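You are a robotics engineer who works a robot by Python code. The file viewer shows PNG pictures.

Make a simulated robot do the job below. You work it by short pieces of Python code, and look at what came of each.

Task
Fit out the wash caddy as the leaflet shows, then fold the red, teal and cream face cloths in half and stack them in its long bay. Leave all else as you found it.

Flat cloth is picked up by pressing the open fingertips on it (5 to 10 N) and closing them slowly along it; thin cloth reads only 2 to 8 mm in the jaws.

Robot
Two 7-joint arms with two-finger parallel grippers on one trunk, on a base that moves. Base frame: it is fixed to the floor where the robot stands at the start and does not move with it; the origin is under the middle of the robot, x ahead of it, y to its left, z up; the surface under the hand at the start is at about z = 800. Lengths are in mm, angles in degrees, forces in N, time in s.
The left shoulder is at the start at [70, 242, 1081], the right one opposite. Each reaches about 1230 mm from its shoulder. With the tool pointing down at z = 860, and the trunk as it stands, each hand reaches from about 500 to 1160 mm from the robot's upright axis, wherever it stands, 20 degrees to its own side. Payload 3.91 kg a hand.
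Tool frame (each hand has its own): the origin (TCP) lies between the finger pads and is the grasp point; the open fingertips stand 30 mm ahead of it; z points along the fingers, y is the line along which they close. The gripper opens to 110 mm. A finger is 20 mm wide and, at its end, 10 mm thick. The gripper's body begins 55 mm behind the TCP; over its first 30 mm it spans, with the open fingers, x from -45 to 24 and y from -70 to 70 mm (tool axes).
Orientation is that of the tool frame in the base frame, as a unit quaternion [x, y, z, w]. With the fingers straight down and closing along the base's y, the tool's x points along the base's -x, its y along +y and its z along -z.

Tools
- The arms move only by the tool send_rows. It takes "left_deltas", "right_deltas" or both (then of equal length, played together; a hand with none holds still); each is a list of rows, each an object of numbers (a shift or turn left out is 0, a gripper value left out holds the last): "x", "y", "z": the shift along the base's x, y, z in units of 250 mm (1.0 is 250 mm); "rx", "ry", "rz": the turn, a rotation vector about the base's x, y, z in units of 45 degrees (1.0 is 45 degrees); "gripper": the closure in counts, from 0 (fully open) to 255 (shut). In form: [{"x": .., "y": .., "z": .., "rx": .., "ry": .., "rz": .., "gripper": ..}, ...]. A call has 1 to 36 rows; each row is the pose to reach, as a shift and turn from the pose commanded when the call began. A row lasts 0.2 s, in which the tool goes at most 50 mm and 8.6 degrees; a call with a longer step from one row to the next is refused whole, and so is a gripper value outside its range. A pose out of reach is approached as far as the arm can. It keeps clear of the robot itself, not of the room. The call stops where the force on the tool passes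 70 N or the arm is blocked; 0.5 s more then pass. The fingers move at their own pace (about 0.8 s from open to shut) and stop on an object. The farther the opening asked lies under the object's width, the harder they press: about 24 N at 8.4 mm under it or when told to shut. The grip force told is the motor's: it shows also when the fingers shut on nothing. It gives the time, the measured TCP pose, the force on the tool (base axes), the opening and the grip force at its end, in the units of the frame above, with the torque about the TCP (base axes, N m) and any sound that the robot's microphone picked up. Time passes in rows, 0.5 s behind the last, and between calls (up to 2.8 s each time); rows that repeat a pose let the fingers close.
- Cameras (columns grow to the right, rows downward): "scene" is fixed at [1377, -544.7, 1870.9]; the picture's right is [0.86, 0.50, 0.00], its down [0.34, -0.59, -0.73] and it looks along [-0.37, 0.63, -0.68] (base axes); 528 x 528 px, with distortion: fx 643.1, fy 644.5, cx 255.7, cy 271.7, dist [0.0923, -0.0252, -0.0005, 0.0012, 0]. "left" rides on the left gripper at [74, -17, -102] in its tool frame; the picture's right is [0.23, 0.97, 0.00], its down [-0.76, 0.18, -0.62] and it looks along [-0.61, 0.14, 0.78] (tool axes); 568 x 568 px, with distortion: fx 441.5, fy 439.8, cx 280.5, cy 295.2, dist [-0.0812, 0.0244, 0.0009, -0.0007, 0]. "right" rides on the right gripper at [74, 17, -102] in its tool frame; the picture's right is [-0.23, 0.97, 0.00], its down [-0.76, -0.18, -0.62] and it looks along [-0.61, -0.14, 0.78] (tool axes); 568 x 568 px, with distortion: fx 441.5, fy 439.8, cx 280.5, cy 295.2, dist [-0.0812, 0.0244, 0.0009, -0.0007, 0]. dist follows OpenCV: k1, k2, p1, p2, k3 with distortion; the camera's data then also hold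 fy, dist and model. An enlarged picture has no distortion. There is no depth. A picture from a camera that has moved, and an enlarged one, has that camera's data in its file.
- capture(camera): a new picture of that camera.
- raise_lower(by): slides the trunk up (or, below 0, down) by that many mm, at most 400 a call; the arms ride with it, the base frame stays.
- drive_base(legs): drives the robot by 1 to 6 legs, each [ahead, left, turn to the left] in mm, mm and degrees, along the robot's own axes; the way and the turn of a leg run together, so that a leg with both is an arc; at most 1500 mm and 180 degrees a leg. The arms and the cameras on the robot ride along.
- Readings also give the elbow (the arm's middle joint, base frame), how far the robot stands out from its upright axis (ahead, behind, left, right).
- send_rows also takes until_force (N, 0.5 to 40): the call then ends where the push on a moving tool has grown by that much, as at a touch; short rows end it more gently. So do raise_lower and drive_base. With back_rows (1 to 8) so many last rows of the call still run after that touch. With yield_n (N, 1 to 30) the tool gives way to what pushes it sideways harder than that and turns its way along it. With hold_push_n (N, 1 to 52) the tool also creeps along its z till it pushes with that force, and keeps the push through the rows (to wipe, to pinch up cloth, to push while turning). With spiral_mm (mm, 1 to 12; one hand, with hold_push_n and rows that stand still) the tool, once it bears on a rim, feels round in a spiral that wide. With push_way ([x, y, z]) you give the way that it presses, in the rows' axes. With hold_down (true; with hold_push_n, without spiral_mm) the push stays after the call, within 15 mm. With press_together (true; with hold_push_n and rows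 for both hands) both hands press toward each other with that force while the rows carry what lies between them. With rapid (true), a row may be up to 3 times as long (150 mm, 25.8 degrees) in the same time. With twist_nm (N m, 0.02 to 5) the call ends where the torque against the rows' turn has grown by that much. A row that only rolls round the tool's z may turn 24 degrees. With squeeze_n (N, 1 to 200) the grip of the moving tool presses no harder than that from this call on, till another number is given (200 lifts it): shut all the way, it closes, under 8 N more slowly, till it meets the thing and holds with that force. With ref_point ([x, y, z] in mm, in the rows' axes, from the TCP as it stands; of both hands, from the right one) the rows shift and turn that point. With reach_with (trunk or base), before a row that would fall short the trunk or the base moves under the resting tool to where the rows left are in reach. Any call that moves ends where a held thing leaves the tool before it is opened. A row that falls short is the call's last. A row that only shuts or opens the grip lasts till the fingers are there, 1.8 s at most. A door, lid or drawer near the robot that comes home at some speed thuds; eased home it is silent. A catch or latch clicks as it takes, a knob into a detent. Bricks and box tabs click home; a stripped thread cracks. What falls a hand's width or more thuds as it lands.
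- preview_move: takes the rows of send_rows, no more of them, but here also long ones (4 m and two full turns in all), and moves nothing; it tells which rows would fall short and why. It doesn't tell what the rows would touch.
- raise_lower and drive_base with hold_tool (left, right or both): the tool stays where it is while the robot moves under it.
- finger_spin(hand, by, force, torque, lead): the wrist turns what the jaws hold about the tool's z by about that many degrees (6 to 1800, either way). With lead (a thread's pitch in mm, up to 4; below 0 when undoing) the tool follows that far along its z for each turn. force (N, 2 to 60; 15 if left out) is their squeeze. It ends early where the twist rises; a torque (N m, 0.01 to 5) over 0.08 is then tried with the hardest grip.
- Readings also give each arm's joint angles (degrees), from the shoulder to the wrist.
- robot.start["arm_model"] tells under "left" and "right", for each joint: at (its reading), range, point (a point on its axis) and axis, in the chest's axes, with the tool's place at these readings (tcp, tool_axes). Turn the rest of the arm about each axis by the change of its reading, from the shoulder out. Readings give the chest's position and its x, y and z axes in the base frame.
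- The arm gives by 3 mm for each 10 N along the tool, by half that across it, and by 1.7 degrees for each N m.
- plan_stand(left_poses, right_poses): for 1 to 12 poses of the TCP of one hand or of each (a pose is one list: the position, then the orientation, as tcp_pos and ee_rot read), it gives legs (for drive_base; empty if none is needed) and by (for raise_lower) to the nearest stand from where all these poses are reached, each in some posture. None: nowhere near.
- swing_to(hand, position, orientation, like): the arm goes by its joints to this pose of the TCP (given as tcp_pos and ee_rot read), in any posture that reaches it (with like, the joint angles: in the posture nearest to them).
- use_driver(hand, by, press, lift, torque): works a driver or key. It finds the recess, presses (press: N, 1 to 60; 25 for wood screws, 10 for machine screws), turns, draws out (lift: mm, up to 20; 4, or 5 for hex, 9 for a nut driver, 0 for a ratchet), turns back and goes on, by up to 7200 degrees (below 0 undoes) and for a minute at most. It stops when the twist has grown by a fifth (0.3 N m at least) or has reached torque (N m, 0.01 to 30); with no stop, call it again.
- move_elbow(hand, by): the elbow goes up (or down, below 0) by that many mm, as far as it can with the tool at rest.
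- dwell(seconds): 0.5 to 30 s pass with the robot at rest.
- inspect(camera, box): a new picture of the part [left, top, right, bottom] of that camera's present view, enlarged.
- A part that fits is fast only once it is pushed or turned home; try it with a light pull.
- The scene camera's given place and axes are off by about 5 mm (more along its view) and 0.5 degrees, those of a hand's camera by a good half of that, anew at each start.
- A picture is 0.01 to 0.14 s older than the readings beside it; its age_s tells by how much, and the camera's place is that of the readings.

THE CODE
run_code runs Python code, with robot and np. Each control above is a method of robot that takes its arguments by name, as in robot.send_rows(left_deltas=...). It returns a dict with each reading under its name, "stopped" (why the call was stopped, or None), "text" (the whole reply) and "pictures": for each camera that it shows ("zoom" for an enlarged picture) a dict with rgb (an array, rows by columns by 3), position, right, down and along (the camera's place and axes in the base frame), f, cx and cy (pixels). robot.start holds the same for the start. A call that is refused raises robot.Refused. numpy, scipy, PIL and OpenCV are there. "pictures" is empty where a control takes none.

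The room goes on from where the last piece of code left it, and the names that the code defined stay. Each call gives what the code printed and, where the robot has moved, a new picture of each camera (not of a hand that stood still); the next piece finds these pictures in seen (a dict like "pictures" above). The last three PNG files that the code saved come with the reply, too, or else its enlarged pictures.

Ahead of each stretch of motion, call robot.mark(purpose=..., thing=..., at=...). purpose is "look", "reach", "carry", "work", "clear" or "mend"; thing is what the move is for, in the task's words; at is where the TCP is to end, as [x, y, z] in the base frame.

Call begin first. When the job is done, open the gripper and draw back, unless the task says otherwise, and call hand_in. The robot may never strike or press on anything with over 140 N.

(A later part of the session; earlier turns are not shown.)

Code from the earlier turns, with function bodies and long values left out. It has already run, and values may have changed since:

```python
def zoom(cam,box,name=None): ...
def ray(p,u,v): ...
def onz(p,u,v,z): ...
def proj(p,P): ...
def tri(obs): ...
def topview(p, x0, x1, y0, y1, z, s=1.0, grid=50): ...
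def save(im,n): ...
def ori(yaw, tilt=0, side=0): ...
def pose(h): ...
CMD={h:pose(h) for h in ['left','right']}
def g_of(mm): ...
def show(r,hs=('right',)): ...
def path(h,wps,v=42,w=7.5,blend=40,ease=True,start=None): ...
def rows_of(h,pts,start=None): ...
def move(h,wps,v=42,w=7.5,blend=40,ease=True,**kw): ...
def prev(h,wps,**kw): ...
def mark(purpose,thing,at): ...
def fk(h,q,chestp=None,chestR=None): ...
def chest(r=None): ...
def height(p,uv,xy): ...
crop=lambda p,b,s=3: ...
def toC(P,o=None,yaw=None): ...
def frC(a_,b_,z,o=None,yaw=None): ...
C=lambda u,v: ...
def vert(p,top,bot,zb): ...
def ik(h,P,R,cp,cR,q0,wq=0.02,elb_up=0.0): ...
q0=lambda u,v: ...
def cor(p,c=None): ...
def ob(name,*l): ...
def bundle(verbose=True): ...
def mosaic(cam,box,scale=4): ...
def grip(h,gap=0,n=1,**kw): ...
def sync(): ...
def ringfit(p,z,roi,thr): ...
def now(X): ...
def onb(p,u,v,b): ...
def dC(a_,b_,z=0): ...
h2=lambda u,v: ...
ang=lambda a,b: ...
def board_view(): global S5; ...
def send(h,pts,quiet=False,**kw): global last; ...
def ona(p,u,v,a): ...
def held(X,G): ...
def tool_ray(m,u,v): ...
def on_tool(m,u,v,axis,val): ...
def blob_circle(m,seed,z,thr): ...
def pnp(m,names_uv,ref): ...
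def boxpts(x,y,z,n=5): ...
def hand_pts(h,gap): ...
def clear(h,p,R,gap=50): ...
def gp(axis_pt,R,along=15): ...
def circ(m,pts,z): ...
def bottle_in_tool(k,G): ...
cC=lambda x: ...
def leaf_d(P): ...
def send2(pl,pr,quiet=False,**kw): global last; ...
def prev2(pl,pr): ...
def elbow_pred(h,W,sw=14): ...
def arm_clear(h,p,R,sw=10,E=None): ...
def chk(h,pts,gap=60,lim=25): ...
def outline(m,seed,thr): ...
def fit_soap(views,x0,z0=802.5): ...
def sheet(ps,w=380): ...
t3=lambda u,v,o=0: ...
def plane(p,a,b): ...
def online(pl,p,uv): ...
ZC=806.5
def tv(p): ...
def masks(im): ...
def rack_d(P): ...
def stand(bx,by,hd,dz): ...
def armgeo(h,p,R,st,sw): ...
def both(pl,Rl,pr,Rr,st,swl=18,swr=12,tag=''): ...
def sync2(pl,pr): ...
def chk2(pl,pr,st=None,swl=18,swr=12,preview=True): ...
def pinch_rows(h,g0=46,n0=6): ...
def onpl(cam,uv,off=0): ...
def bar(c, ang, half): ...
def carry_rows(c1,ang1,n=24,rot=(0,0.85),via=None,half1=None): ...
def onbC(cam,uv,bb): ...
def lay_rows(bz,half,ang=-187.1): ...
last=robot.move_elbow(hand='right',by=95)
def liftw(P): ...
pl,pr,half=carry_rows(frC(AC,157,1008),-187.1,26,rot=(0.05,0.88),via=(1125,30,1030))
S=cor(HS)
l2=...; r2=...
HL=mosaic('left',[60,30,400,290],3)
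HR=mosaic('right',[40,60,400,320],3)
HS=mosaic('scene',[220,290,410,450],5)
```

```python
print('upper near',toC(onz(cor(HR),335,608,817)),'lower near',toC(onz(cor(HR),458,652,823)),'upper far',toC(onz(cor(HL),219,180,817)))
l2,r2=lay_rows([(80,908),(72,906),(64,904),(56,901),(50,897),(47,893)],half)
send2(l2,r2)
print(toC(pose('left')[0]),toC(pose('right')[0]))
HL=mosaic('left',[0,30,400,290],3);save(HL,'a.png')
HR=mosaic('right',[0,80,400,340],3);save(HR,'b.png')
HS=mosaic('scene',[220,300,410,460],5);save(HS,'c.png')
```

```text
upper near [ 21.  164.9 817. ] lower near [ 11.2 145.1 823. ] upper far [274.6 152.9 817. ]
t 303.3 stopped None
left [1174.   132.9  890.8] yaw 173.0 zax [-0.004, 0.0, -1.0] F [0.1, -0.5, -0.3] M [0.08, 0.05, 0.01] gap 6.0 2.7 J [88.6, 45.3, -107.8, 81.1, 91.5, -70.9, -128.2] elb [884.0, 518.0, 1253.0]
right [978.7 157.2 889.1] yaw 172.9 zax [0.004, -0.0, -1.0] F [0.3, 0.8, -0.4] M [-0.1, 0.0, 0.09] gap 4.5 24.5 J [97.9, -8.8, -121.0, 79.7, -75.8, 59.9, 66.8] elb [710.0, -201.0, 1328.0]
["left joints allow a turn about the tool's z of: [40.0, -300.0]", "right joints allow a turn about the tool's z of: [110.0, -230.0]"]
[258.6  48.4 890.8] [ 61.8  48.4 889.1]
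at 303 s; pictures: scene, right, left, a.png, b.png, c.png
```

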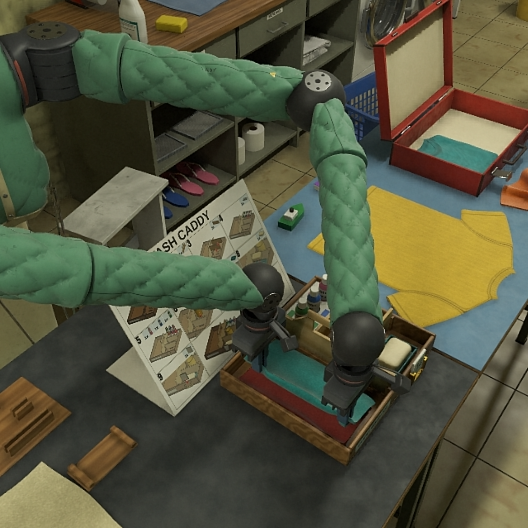

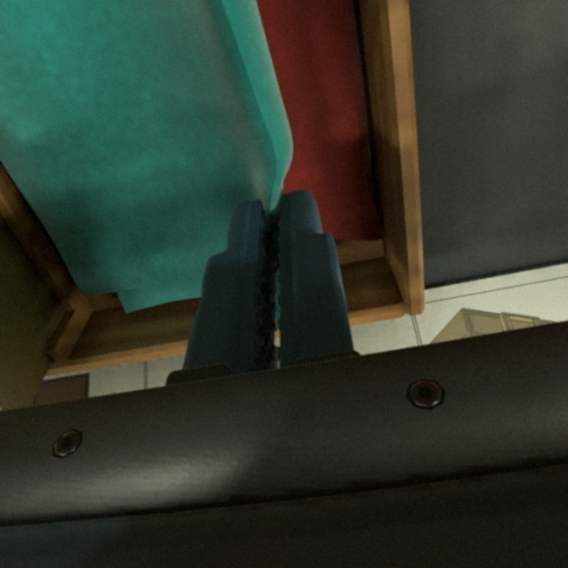

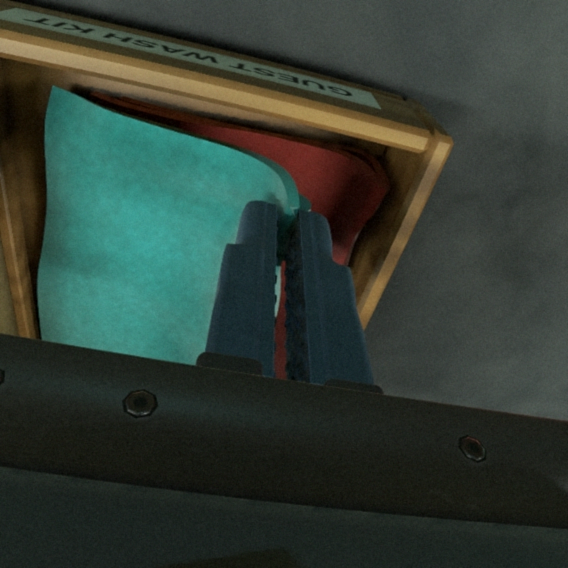

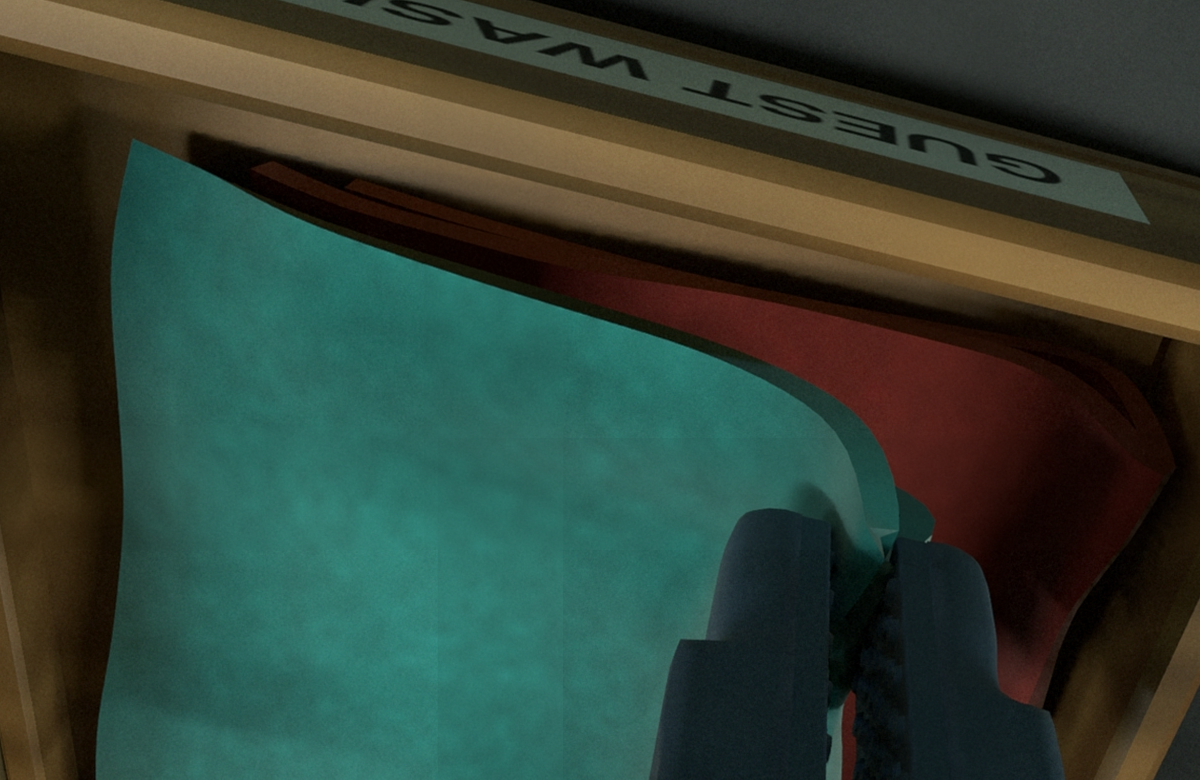

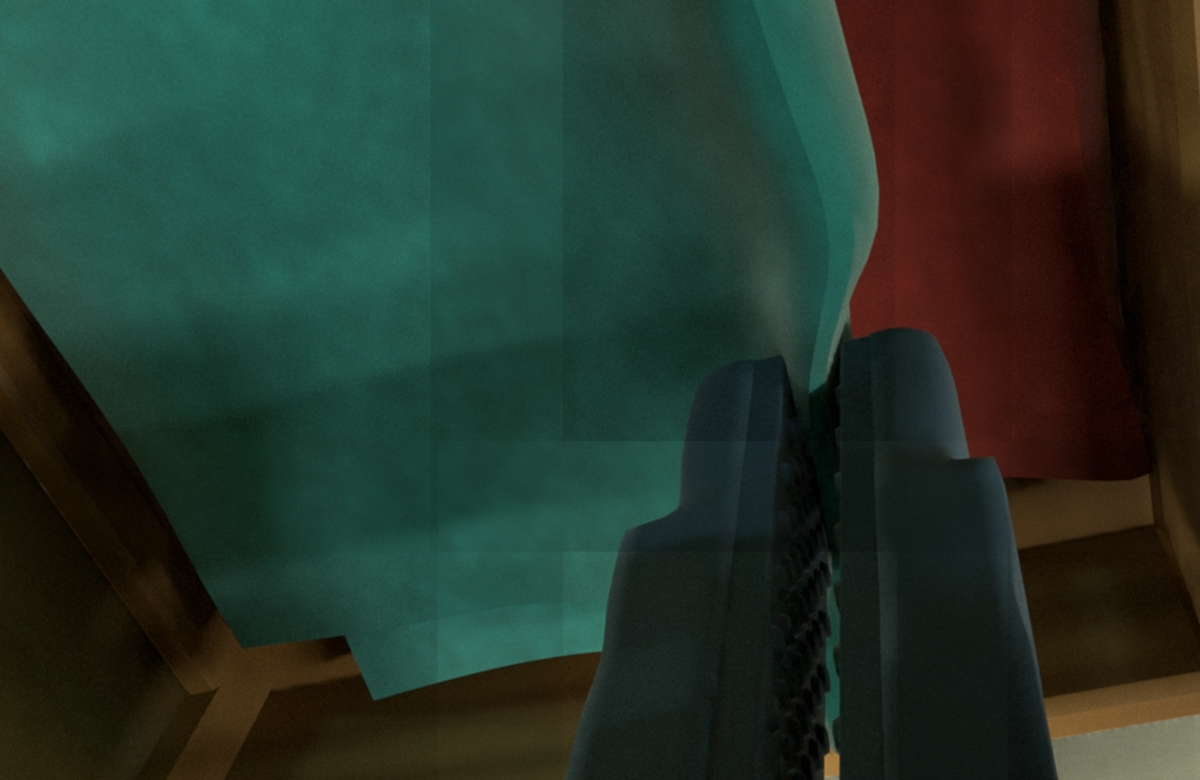

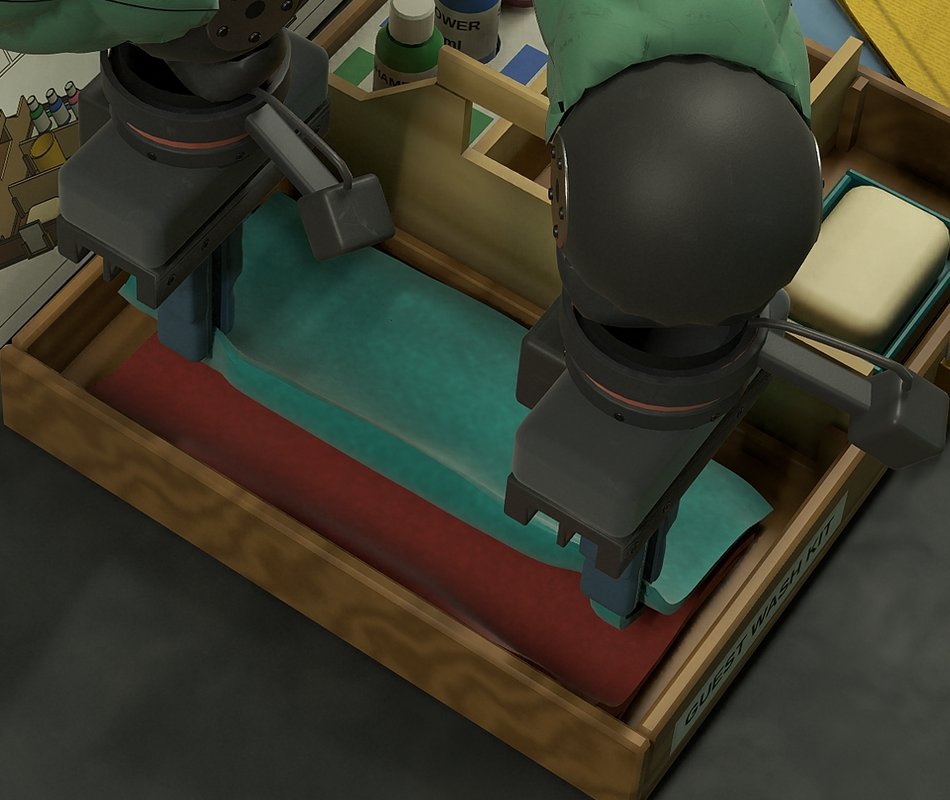

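```python
print('upper near',toC(onz(cor(HR),243,647,818)),'lower near',toC(onz(cor(HR),375,698,823)),'upper far',toC(onz(cor(HL),133,138,819)),'red far',toC(onz(cor(HL),252,172,818)))
l2,r2=[],[]
for ac,q in zip([161.5,162.5,163.5,164,164],[(44,886),(41.5,878),(40,870),(39.5,865),(39.5,863)]):
    AC=ac;a_,b_=lay_rows([q],half);l2+=a_;r2+=b_
send2(l2,r2)
mark('clear','teal face cloth',CMD['left'][0]+[0,0,30])
send2([(*CMD['left'],24)],[(*CMD['right'],24)])
print(toC(pose('left')[0]),toC(pose('right')[0]))
HL=mosaic('left',[0,30,400,330],3);save(HL,'a.png')
HR=mosaic('right',[0,60,420,360],3);save(HR,'b.png')
HS=mosaic('scene',[220,310,400,470],5);save(HS,'c.png')
```

```text
upper near [ 20.7 159.5 818. ] lower near [  9.  139.7 823. ] upper far [277.9 140.8 819. ] red far [276.9 127.3 818. ]
t 304.5 stopped None
left [1176.   124.7  860.9] yaw 173.0 zax [-0.004, -0.002, -1.0] F [-0.1, -0.7, 0.6] M [0.1, 0.05, 0.02] gap 6.0 2.9 J [86.2, 43.8, -107.5, 78.9, 90.7, -69.4, -128.4] elb [887.1, 505.0, 1236.0]
right [980.8 149.1 859.1] yaw 172.9 zax [0.004, -0.0, -1.0] F [0.1, 0.6, 0.2] M [-0.08, -0.01, 0.09] gap 4.5 23.7 J [95.7, -8.9, -122.3, 78.4, -77.0, 58.7, 66.2] elb [711.0, -202.0, 1308.0]
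["left joints allow a turn about the tool's z of: [40.0, -300.0]", "right joints allow a turn about the tool's z of: [110.0, -230.0]"]
t 305.1 stopped None
left [1176.6  124.4  860.7] yaw 173.0 zax [-0.006, -0.002, -1.0] F [0.3, -0.5, 0.3] M [0.07, 0.03, 0.0] gap 24.0 0.0 J [86.2, 43.7, -107.5, 78.8, 90.9, -69.4, -128.6] elb [887.0, 504.0, 1235.0]
right [981.5 148.9 859.2] yaw 173.0 zax [0.002, -0.0, -1.0] F [-0.2, 0.3, 0.1] M [-0.08, -0.01, 0.01] gap 24.5 0.0 J [95.7, -8.9, -122.2, 78.2, -76.9, 58.8, 66.0] elb [711.0, -202.0, 1307.0]
["left joints allow a turn about the tool's z of: [40.0, -300.0]", "right joints allow a turn about the tool's z of: [110.0, -230.0]"]
[262.2  40.3 860.7] [ 65.6  40.5 859.2]
at 305 s; pictures: scene, right, left, a.png, b.png, c.png
```

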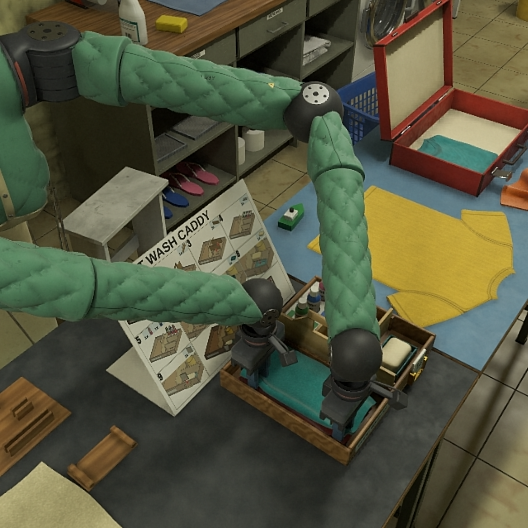

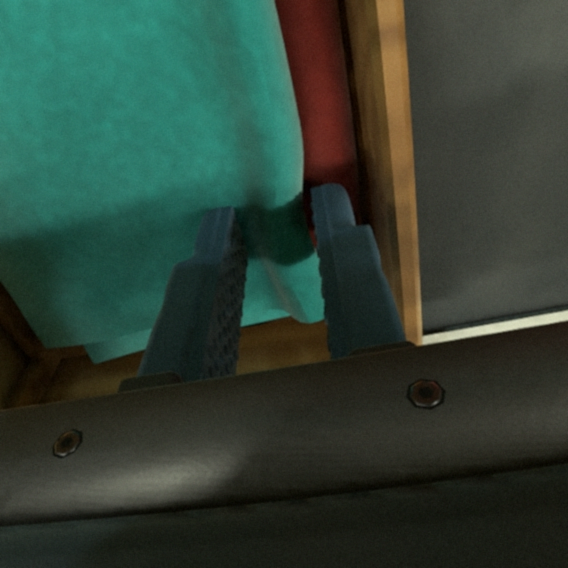

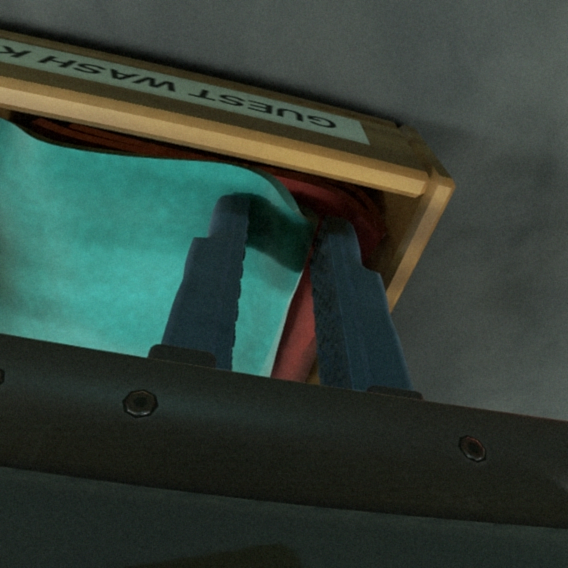

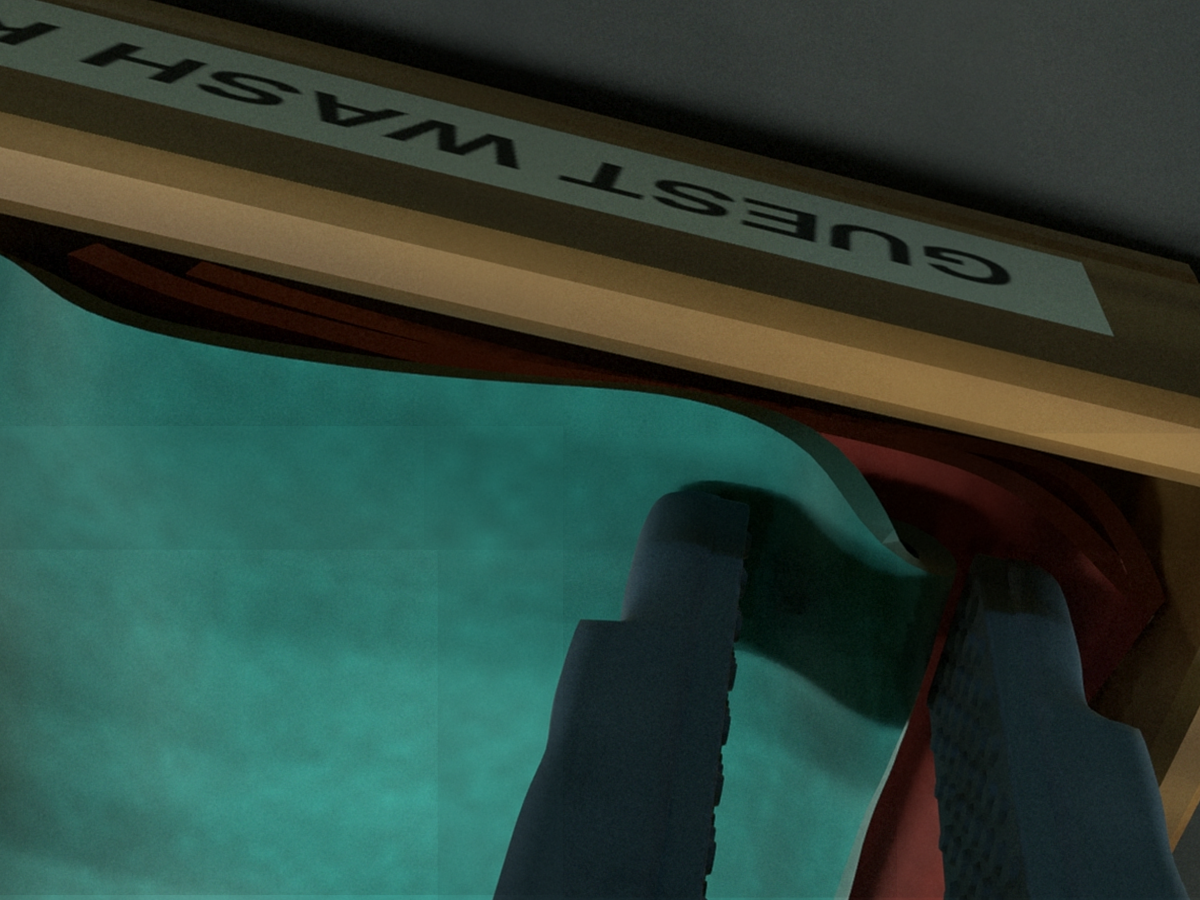

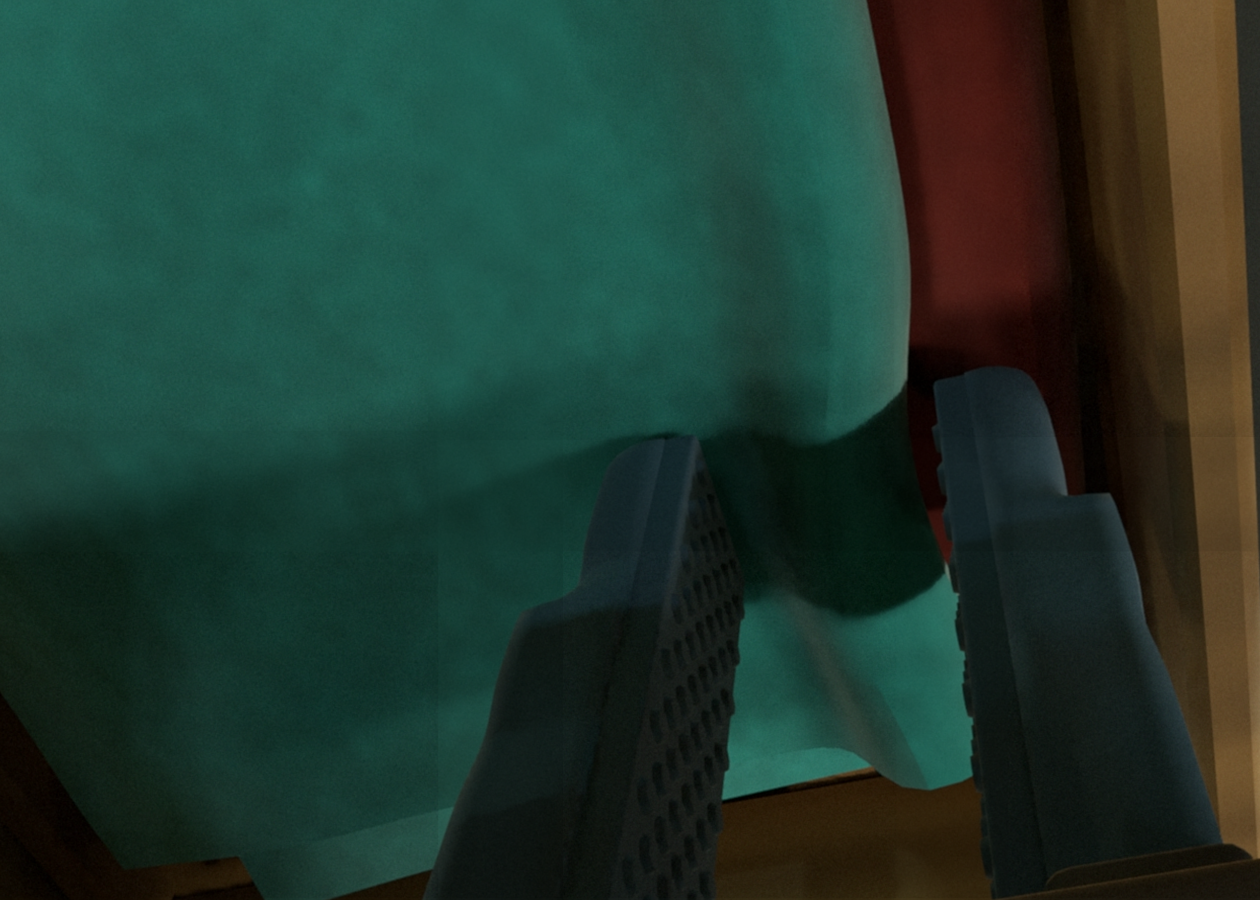

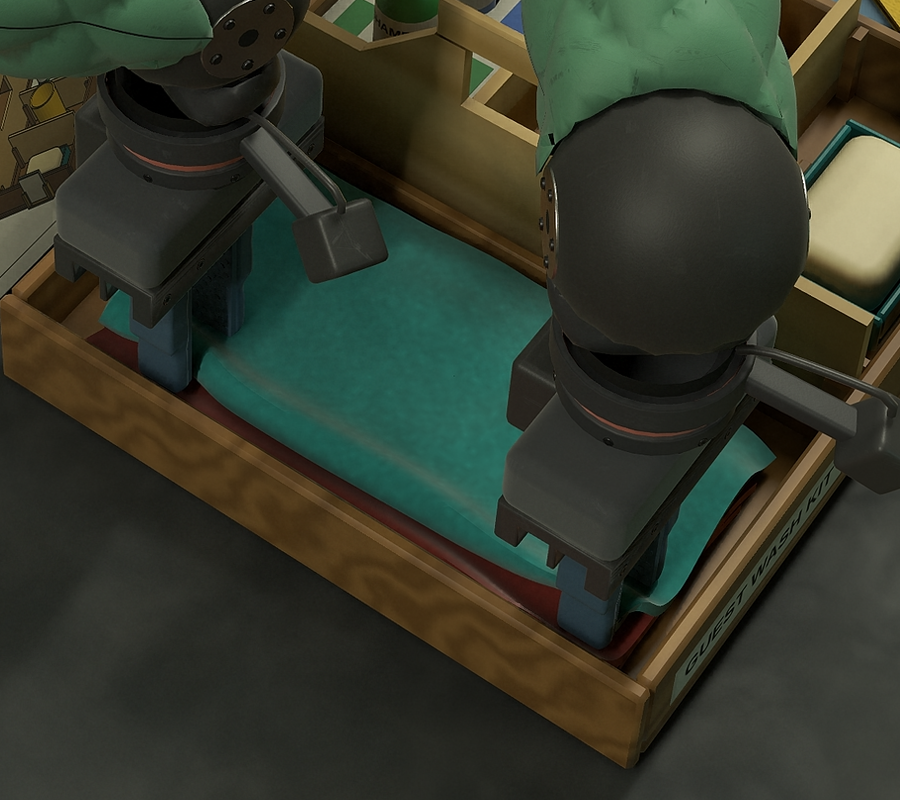

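```python
seq=[(164,half,(39.5,873,24)),(164,half,(40,887,24)),(162,half+.5,(44,896,24)),(159,half+1,(53,898,0)),(156,half+2,(62,894,0)),(154,half+3,(66,884,0)),(153.5,half+3,(65,874,0)),(153.5,half+3,(61,868,0)),(153.5,half+3,(54,866,0)),(153.5,half+3,(46,865.5,0)),(153.5,half+3,(38,865.5,0)),(153.5,half+3,(31,865.5,0)),(153.5,half+3,(29,865.5,0))]
l2,r2=[],[]
for ac,hf,q in seq:
    AC=ac;a_,b_=lay_rows([q],hf);l2+=a_;r2+=b_
hs=half+3
l3,r3=lay_rows([(29,871,0),(31,888,0),(34,912,0),(38,940,46),(42,964,46),(44,977,46)],hs)
ok=chk2(l2+l3,r2+r3,swr=34)
if ok:
    mark('work','teal face cloth',l2[-1][0])
    send2(l2,r2)
    if last['stopped'] is None:
        mark('clear','teal face cloth',l3[-1][0])
        send2(l3,r3)
HL=mosaic('left',[60,20,400,380],3);save(HL,'a.png')
HR=mosaic('right',[60,0,420,300],3);save(HR,'b.png')
HS=mosaic('scene',[210,310,400,470],5);save(HS,'c.png')
```

```text
19 rows {'dl': 857, 'dr': 859, 'leafL': 120, 'leafR': 70, 'rack': 221, 'mutual': 46}
t 308.2 stopped None
left [1167.6  115.4  863.3] yaw 172.9 zax [-0.006, -0.002, -1.0] F [0.4, -0.4, 0.6] M [0.08, 0.04, 0.0] gap 0.0 18.8 J [86.5, 43.5, -107.7, 80.0, 90.7, -69.5, -127.1] elb [888.0, 502.0, 1237.0]
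right [966.3 140.9 861.3] yaw 173.0 zax [-0.0, -0.002, -1.0] F [0.1, 0.8, -0.2] M [-0.09, 0.0, 0.01] gap 0.0 16.7 J [96.4, -7.5, -122.3, 81.3, -77.8, 58.4, 67.7] elb [708.0, -214.0, 1314.0]
["left joints allow a turn about the tool's z of: [40.0, -300.0]", "right joints allow a turn about the tool's z of: [110.0, -230.0]"]
t 309.9 stopped None
left [1169.6  130.3  974.5] yaw 172.9 zax [-0.0, -0.002, -1.0] F [0.2, -0.5, 0.2] M [0.07, 0.01, -0.01] gap 46.5 0.1 J [93.9, 46.9, -106.7, 84.4, 93.6, -76.1, -127.2] elb [879.0, 532.0, 1290.0]
right [968.5 155.9 973.3] yaw 173.0 zax [-0.0, -0.002, -1.0] F [-0.3, 0.2, -0.2] M [-0.03, -0.05, 0.02] gap 46.0 0.1 J [103.6, -6.5, -117.2, 84.1, -72.5, 63.5, 67.3] elb [698.0, -218.0, 1383.0]
["left joints allow a turn about the tool's z of: [40.0, -300.0]", "right joints allow a turn about the tool's z of: [120.0, -240.0]"]
at 310 s; pictures: scene, right, left, a.png, b.png, c.png
```

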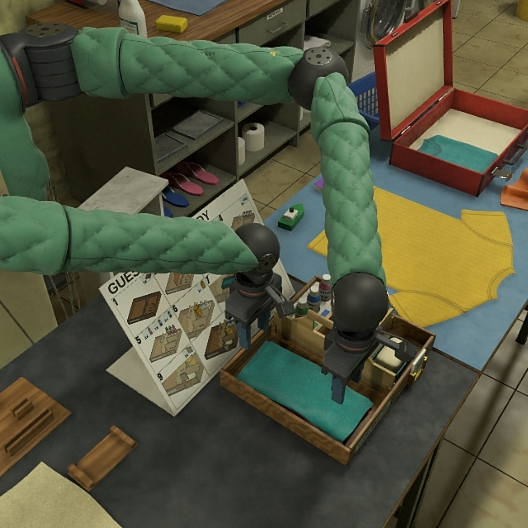

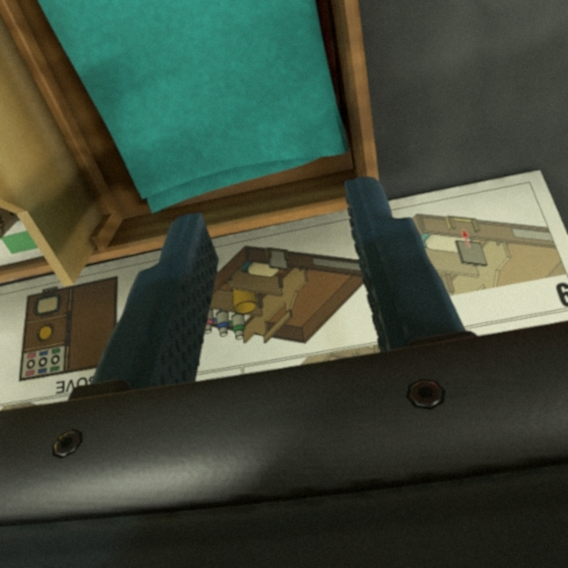

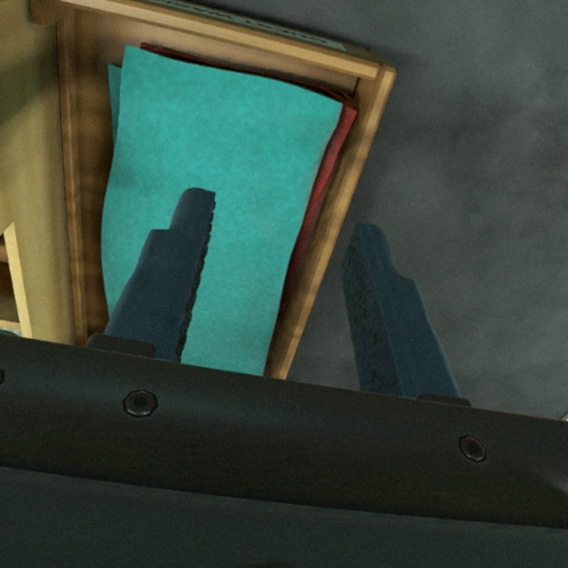

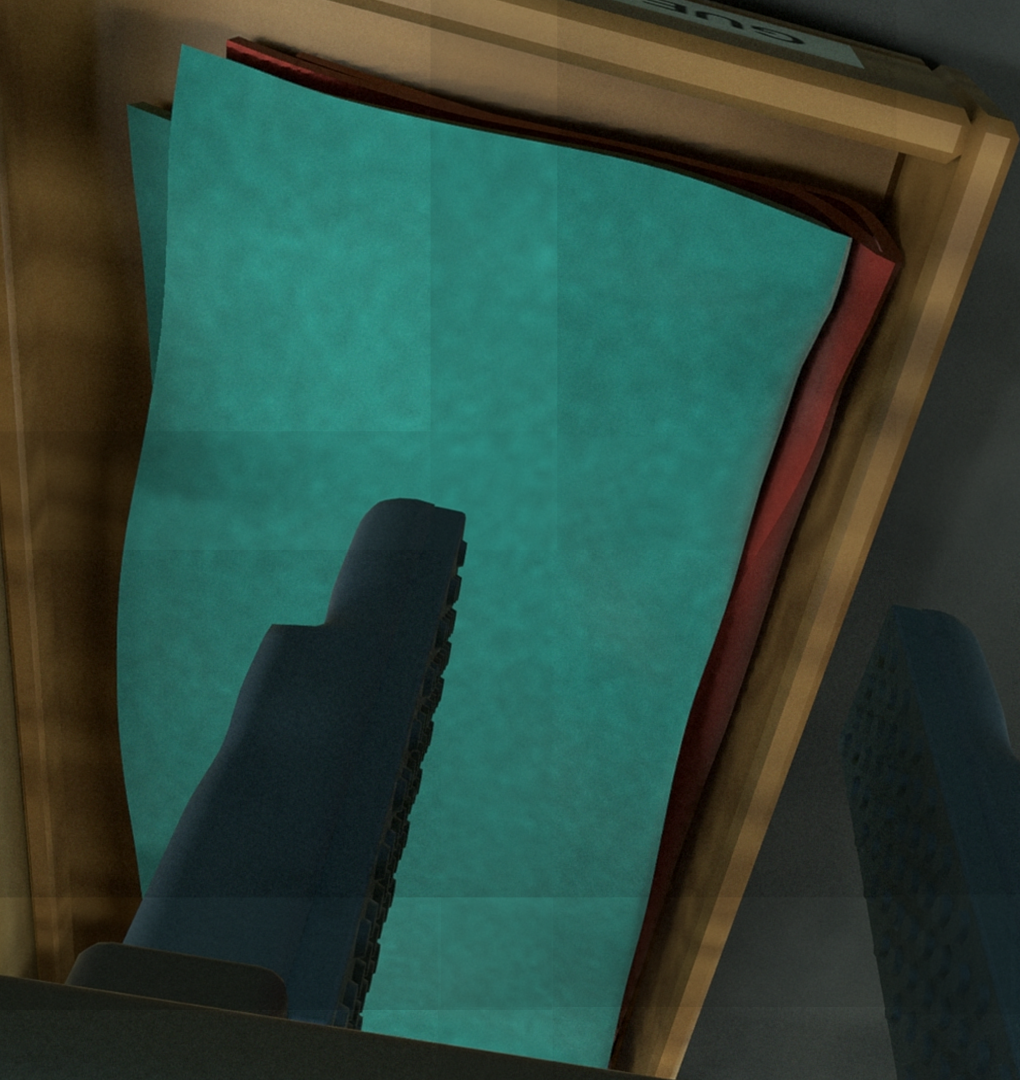

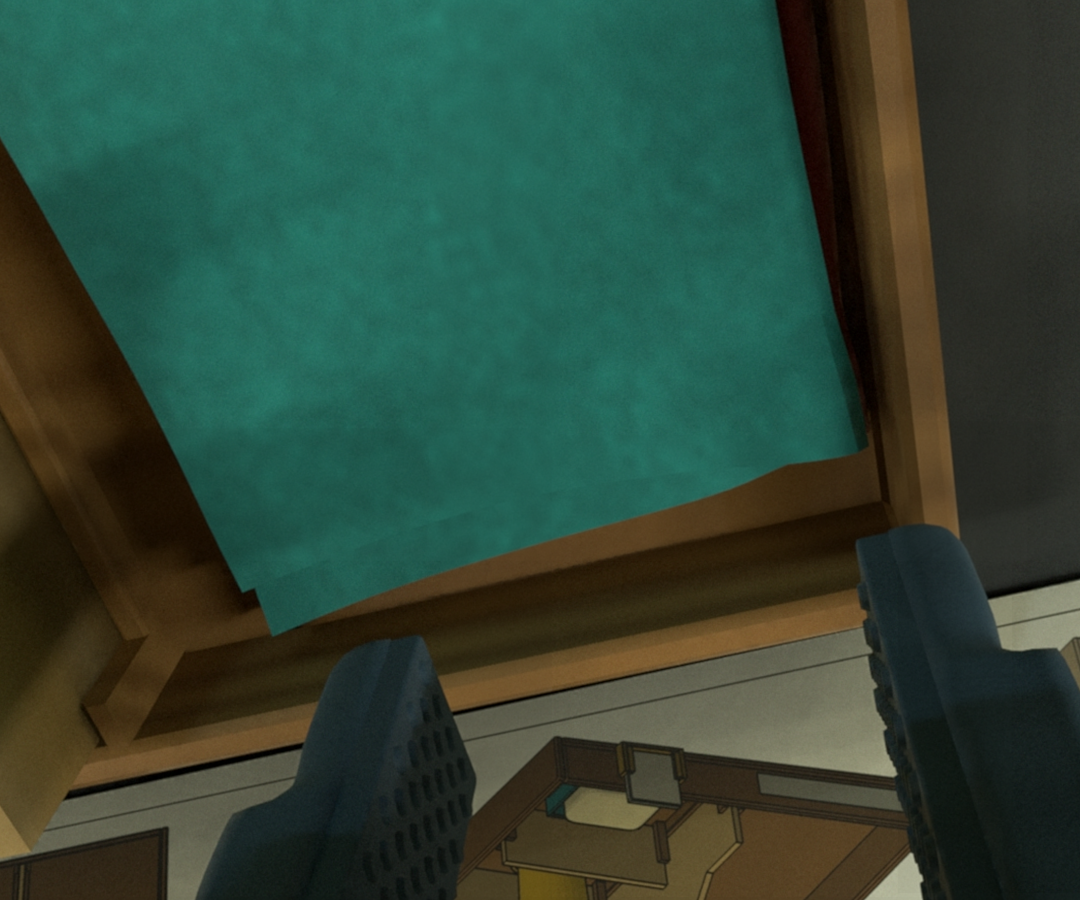

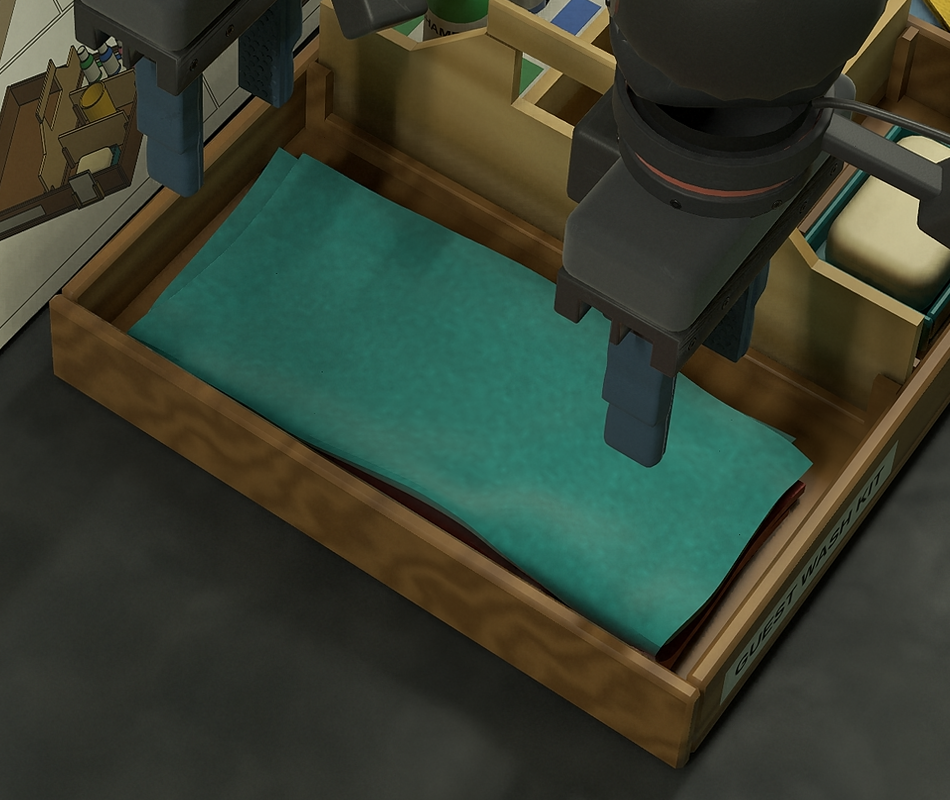

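```python
ca,cb=np.array([843.6,-220.5]),np.array([820.5,-424.0]);d=ca-cb
cang=np.degrees(np.arctan2(d[1],d[0]))-180;chalf=np.linalg.norm(d)/2;cc=(ca+cb)/2;print(cang,chalf,cc)
pl,pr,_=carry_rows((cc[0]+6,cc[1]+14,945),cang,22,rot=(0.05,0.85),via=(1030,-170,1020),half1=chalf)
pl=[(p,R,46) for p,R,g in pl];pr=[(p,R,46) for p,R,g in pr]
Rk=ori(cang)
ok=chk2(pl+[(np.array([*ca,890]),Rk,46),(np.array([*ca,842]),Rk,46)],pr+[(np.array([*cb,890]),Rk,46),(np.array([*cb,842]),Rk,46)],swr=34);print(ok)
print([ (int(x['rack']),int(x['leafL']),int(x['leafR'])) for x in [both(a_[0],a_[1],b_[0],b_[1],chest(),18,34) for a_,b_ in zip(pl,pr)]])
if ok:
    mark('reach','cream face cloth',(*ca,834))
    send2(pl,pr)
```

```text
-96.47612453835119 102.40344232495312 [ 832.  -322.2]
24 rows {'dl': 835, 'dr': 824, 'leafL': 109, 'leafR': 117, 'rack': 34, 'mutual': 51}
True
[(212, 171, 126), (196, 171, 127), (178, 171, 125), (157, 172, 124), (136, 172, 122), (117, 173, 119), (103, 174, 117), (95, 175, 127), (96, 176, 149), (95, 177, 176), (91, 177, 199), (86, 177, 224), (79, 177, 251), (72, 172, 278), (65, 165, 293), (58, 163, 301), (53, 154, 308), (49, 142, 316), (46, 136, 322), (43, 135, 327), (38, 136, 332), (35, 137, 335)]
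t 315.4 stopped None
left [ 849.2 -205.2  942.7] yaw -96.3 zax [0.003, 0.003, -1.0] F [0.2, -0.8, 0.4] M [0.11, 0.02, 0.0] gap 46.5 0.1 J [93.1, 19.2, -108.1, 99.3, 89.5, -72.7, 6.5] elb [907.0, 274.0, 1290.0]
right [ 826.6 -409.3  941.6] yaw -96.5 zax [0.003, 0.005, -1.0] F [-0.1, 0.5, -0.5] M [-0.07, -0.02, 0.01] gap 46.0 0.0 J [103.3, 45.7, -123.0, 101.4, -85.4, 64.9, -54.5] elb [399.0, -590.0, 1346.0]
["left joints allow a turn about the tool's z of: [170.0, -160.0]", "right joints allow a turn about the tool's z of: [230.0, -110.0]"]
at 315 s; pictures: scene, right, left
```

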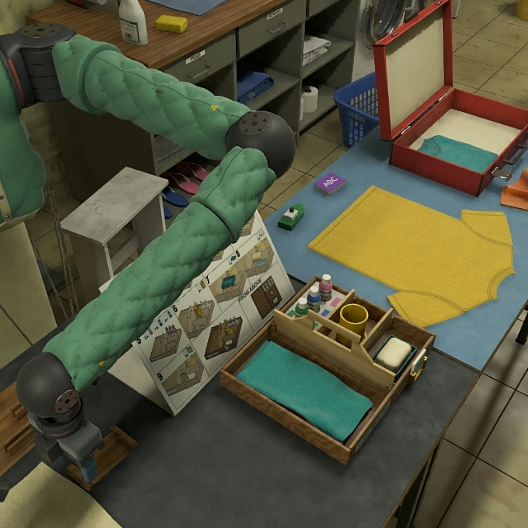

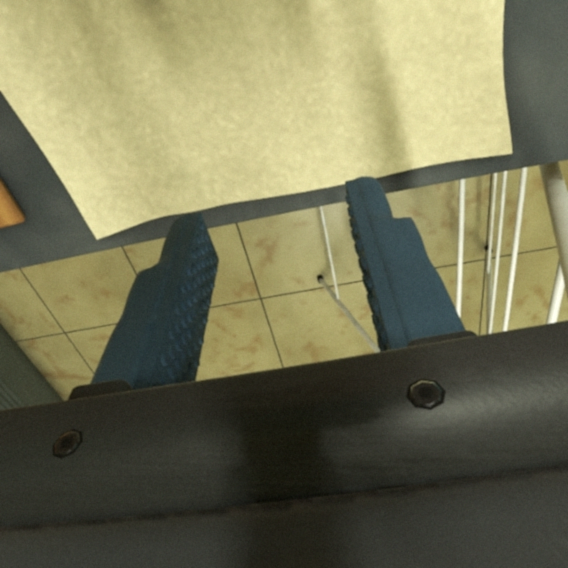

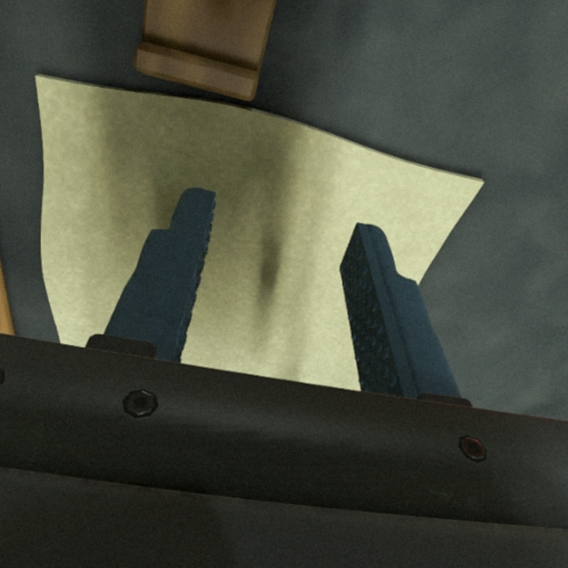

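```python
cl=cor(dict(seen['left'],cam='left'));cr=cor(dict(seen['right'],cam='right'))
NL,FL=onz(cl,35.5,76,ZC),onz(cl,484,183,ZC);NR,FR=onz(cr,96,239.5,ZC),onz(cr,512.5,153,ZC)
print(NL,FL,NR,FR,'left edge mid',onz(cl,280,117,ZC))
ca=np.array([843.8,-220.0]);cb=np.array([820.3,-424.5])
ca=ca+((NL+FL)/2)[:2]-np.array([845.3,-204.4])-[1.2,0];cb=cb+((NR+FR)/2)[:2]-np.array([819.05,-451.9])-[0.5,0]
print(ca,cb)
d=ca-cb;cang=np.degrees(np.arctan2(d[1],d[0]))-180;Rk=ori(cang)
pl=path('left',[((ca[0]+2,ca[1]+4,880),Rk,46),((*ca,843),Rk,46)],v=[24,14],blend=20)
pr=path('right',[((cb[0]+2,cb[1]+4,880),Rk,46),((*cb,843),Rk,46)],v=[24,14],blend=20)
ok=chk2(pl,pr,swr=34) and np.linalg.norm(ca-[843.8,-220])<5 and np.linalg.norm(cb-[820.3,-424.5])<5
print(ok)
if ok: send2(pl,pr)
```

```text
[ 722.1 -189.4  806.5] [ 971.1 -219.6  806.5] [ 694.4 -436.5  806.5] [ 944.4 -465.6  806.5] left edge mid [ 848.3 -197.4  806.5]
[ 843.9 -220.1] [ 820.2 -423.7]
7 rows {'dl': 770, 'dr': 751, 'leafL': 110, 'leafR': 335, 'rack': 36, 'mutual': 60}
True
t 317.3 stopped None
left [ 843.7 -218.8  841.1] yaw -96.3 zax [0.003, 0.003, -1.0] F [0.1, -0.5, 0.5] M [0.08, 0.01, 0.0] gap 46.5 0.1 J [87.1, 15.9, -111.7, 94.3, 84.5, -67.8, 6.8] elb [901.0, 245.0, 1231.0]
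right [ 820.6 -422.5  838.8] yaw -96.5 zax [0.003, 0.005, -1.0] F [0.0, 0.7, -0.2] M [-0.09, -0.01, 0.01] gap 46.0 0.1 J [96.5, 44.1, -125.5, 97.3, -89.4, 58.2, -54.9] elb [417.0, -587.0, 1297.0]
["left joints allow a turn about the tool's z of: [170.0, -170.0]", "right joints allow a turn about the tool's z of: [230.0, -110.0]"]
at 317 s; pictures: scene, right, left
```

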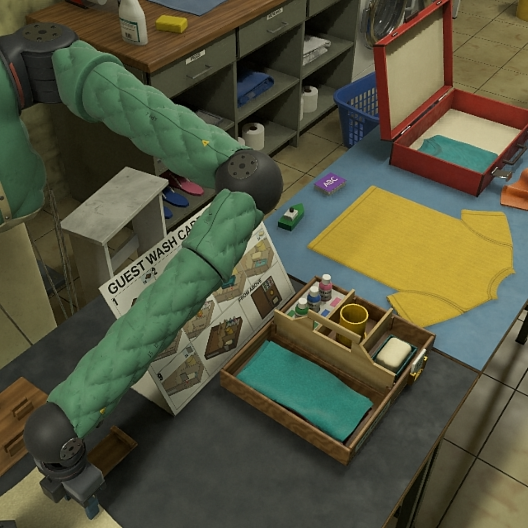

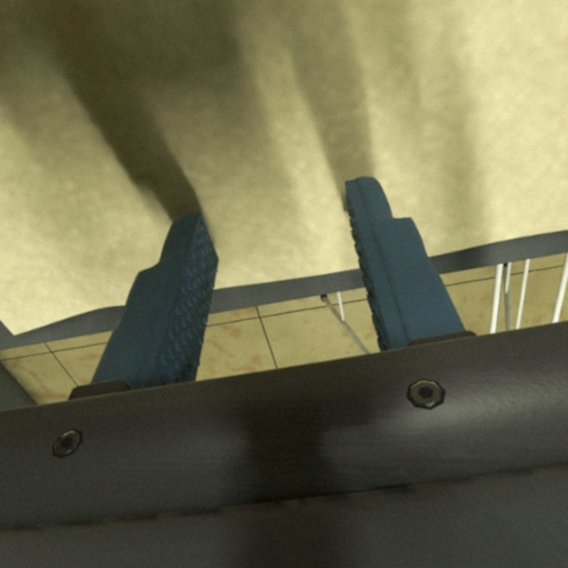

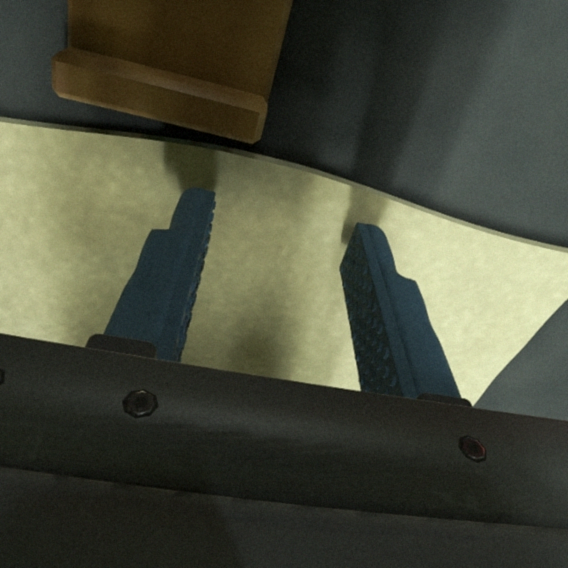

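```python
r=send2(pinch_rows('left'),pinch_rows('right'),hold_push_n=7)
```

```text
t 325.6 stopped None
left [ 843.6 -219.4  833.2] yaw -96.6 zax [-0.001, 0.001, -1.0] F [2.5, -1.3, 7.1] M [0.05, 0.02, -0.01] gap 6.8 6.1 J [86.3, 15.7, -111.6, 93.5, 84.1, -67.5, 6.2] elb [900.0, 244.0, 1224.0]
right [ 820.6 -422.3  833.2] yaw -96.3 zax [0.003, 0.003, -1.0] F [-3.3, 1.2, 6.7] M [-0.07, 0.02, 0.01] gap 7.8 7.1 J [95.8, 44.0, -125.3, 96.8, -89.7, 58.0, -55.0] elb [419.0, -586.0, 1292.0]
["left joints allow a turn about the tool's z of: [170.0, -170.0]", "right joints allow a turn about the tool's z of: [230.0, -110.0]"]
at 326 s; pictures: scene, right, left
```

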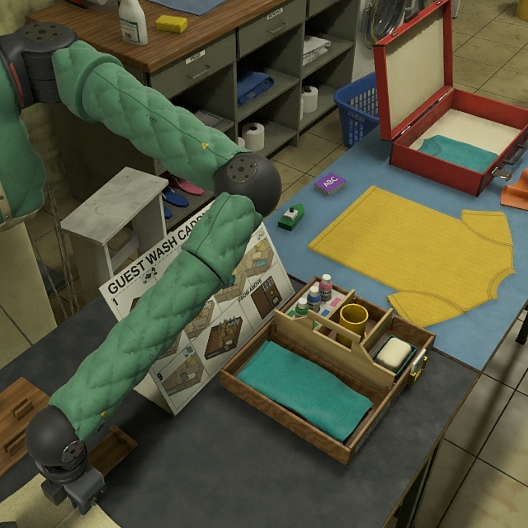

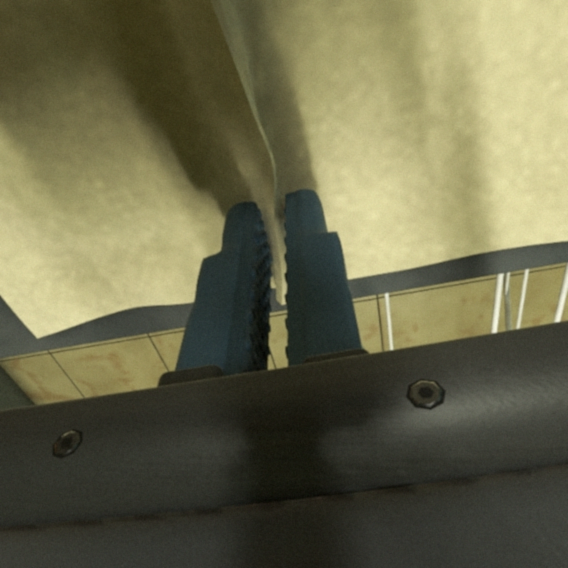

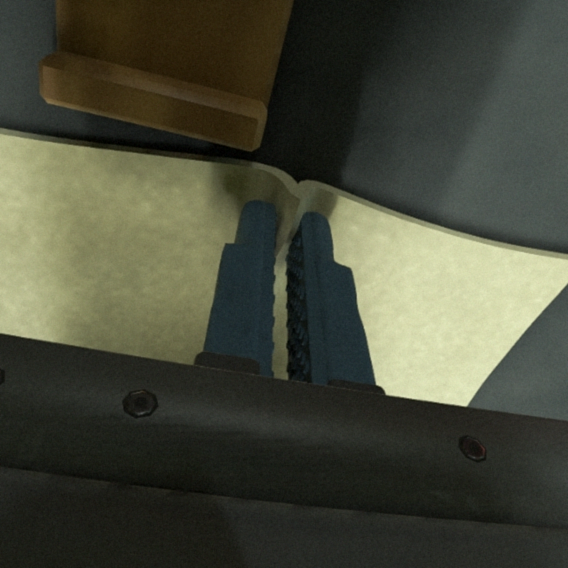

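```python
PL0=CMD['left'][0].copy();PR0=CMD['right'][0].copy();u_=(PL0-PR0);u_[2]=0;u_/=np.linalg.norm(u_)
def liftw(P): return [(P+[0,0,12],Rk,0),(np.array([*(P+u_*3)[:2],915]),Rk,0),(np.array([*(P+u_*22)[:2],965]),Rk,0),(np.array([*(P+u_*60)[:2],1005]),Rk,0)]
pl=path('left',liftw(PL0),v=[8,20,20,20]);pr=path('right',liftw(PR0),v=[8,20,20,20])
ok=chk2(pl,pr,swr=34);print(ok,len(pl),len(pr))
if ok:
    mark('work','cream face cloth',pl[-1][0])
    send2(pl,pr)
    HL=mosaic('left',[220,70,350,280],5);save(HL,'a.png')
```

```text
12 rows {'dl': 772, 'dr': 753, 'leafL': 106, 'leafR': 302, 'rack': 35, 'mutual': 59}
True 12 12
t 328.5 stopped None
left [ 850.7 -159.8 1003. ] yaw -96.6 zax [-0.004, 0.002, -1.0] F [0.5, -1.1, 0.1] M [0.09, 0.06, 0.0] gap 5.8 3.8 J [96.8, 24.7, -106.0, 105.4, 92.2, -75.6, 6.0] elb [910.0, 327.0, 1323.0]
right [ 826.5 -363.  1002. ] yaw -96.5 zax [0.003, 0.003, -1.0] F [-0.1, 1.1, -0.6] M [-0.1, -0.03, 0.01] gap 6.0 3.0 J [107.0, 44.6, -120.7, 105.6, -83.3, 68.6, -50.0] elb [403.0, -583.0, 1374.0]
["left joints allow a turn about the tool's z of: [170.0, -170.0]", "right joints allow a turn about the tool's z of: [230.0, -120.0]"]
at 329 s; pictures: scene, right, left, a.png
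```

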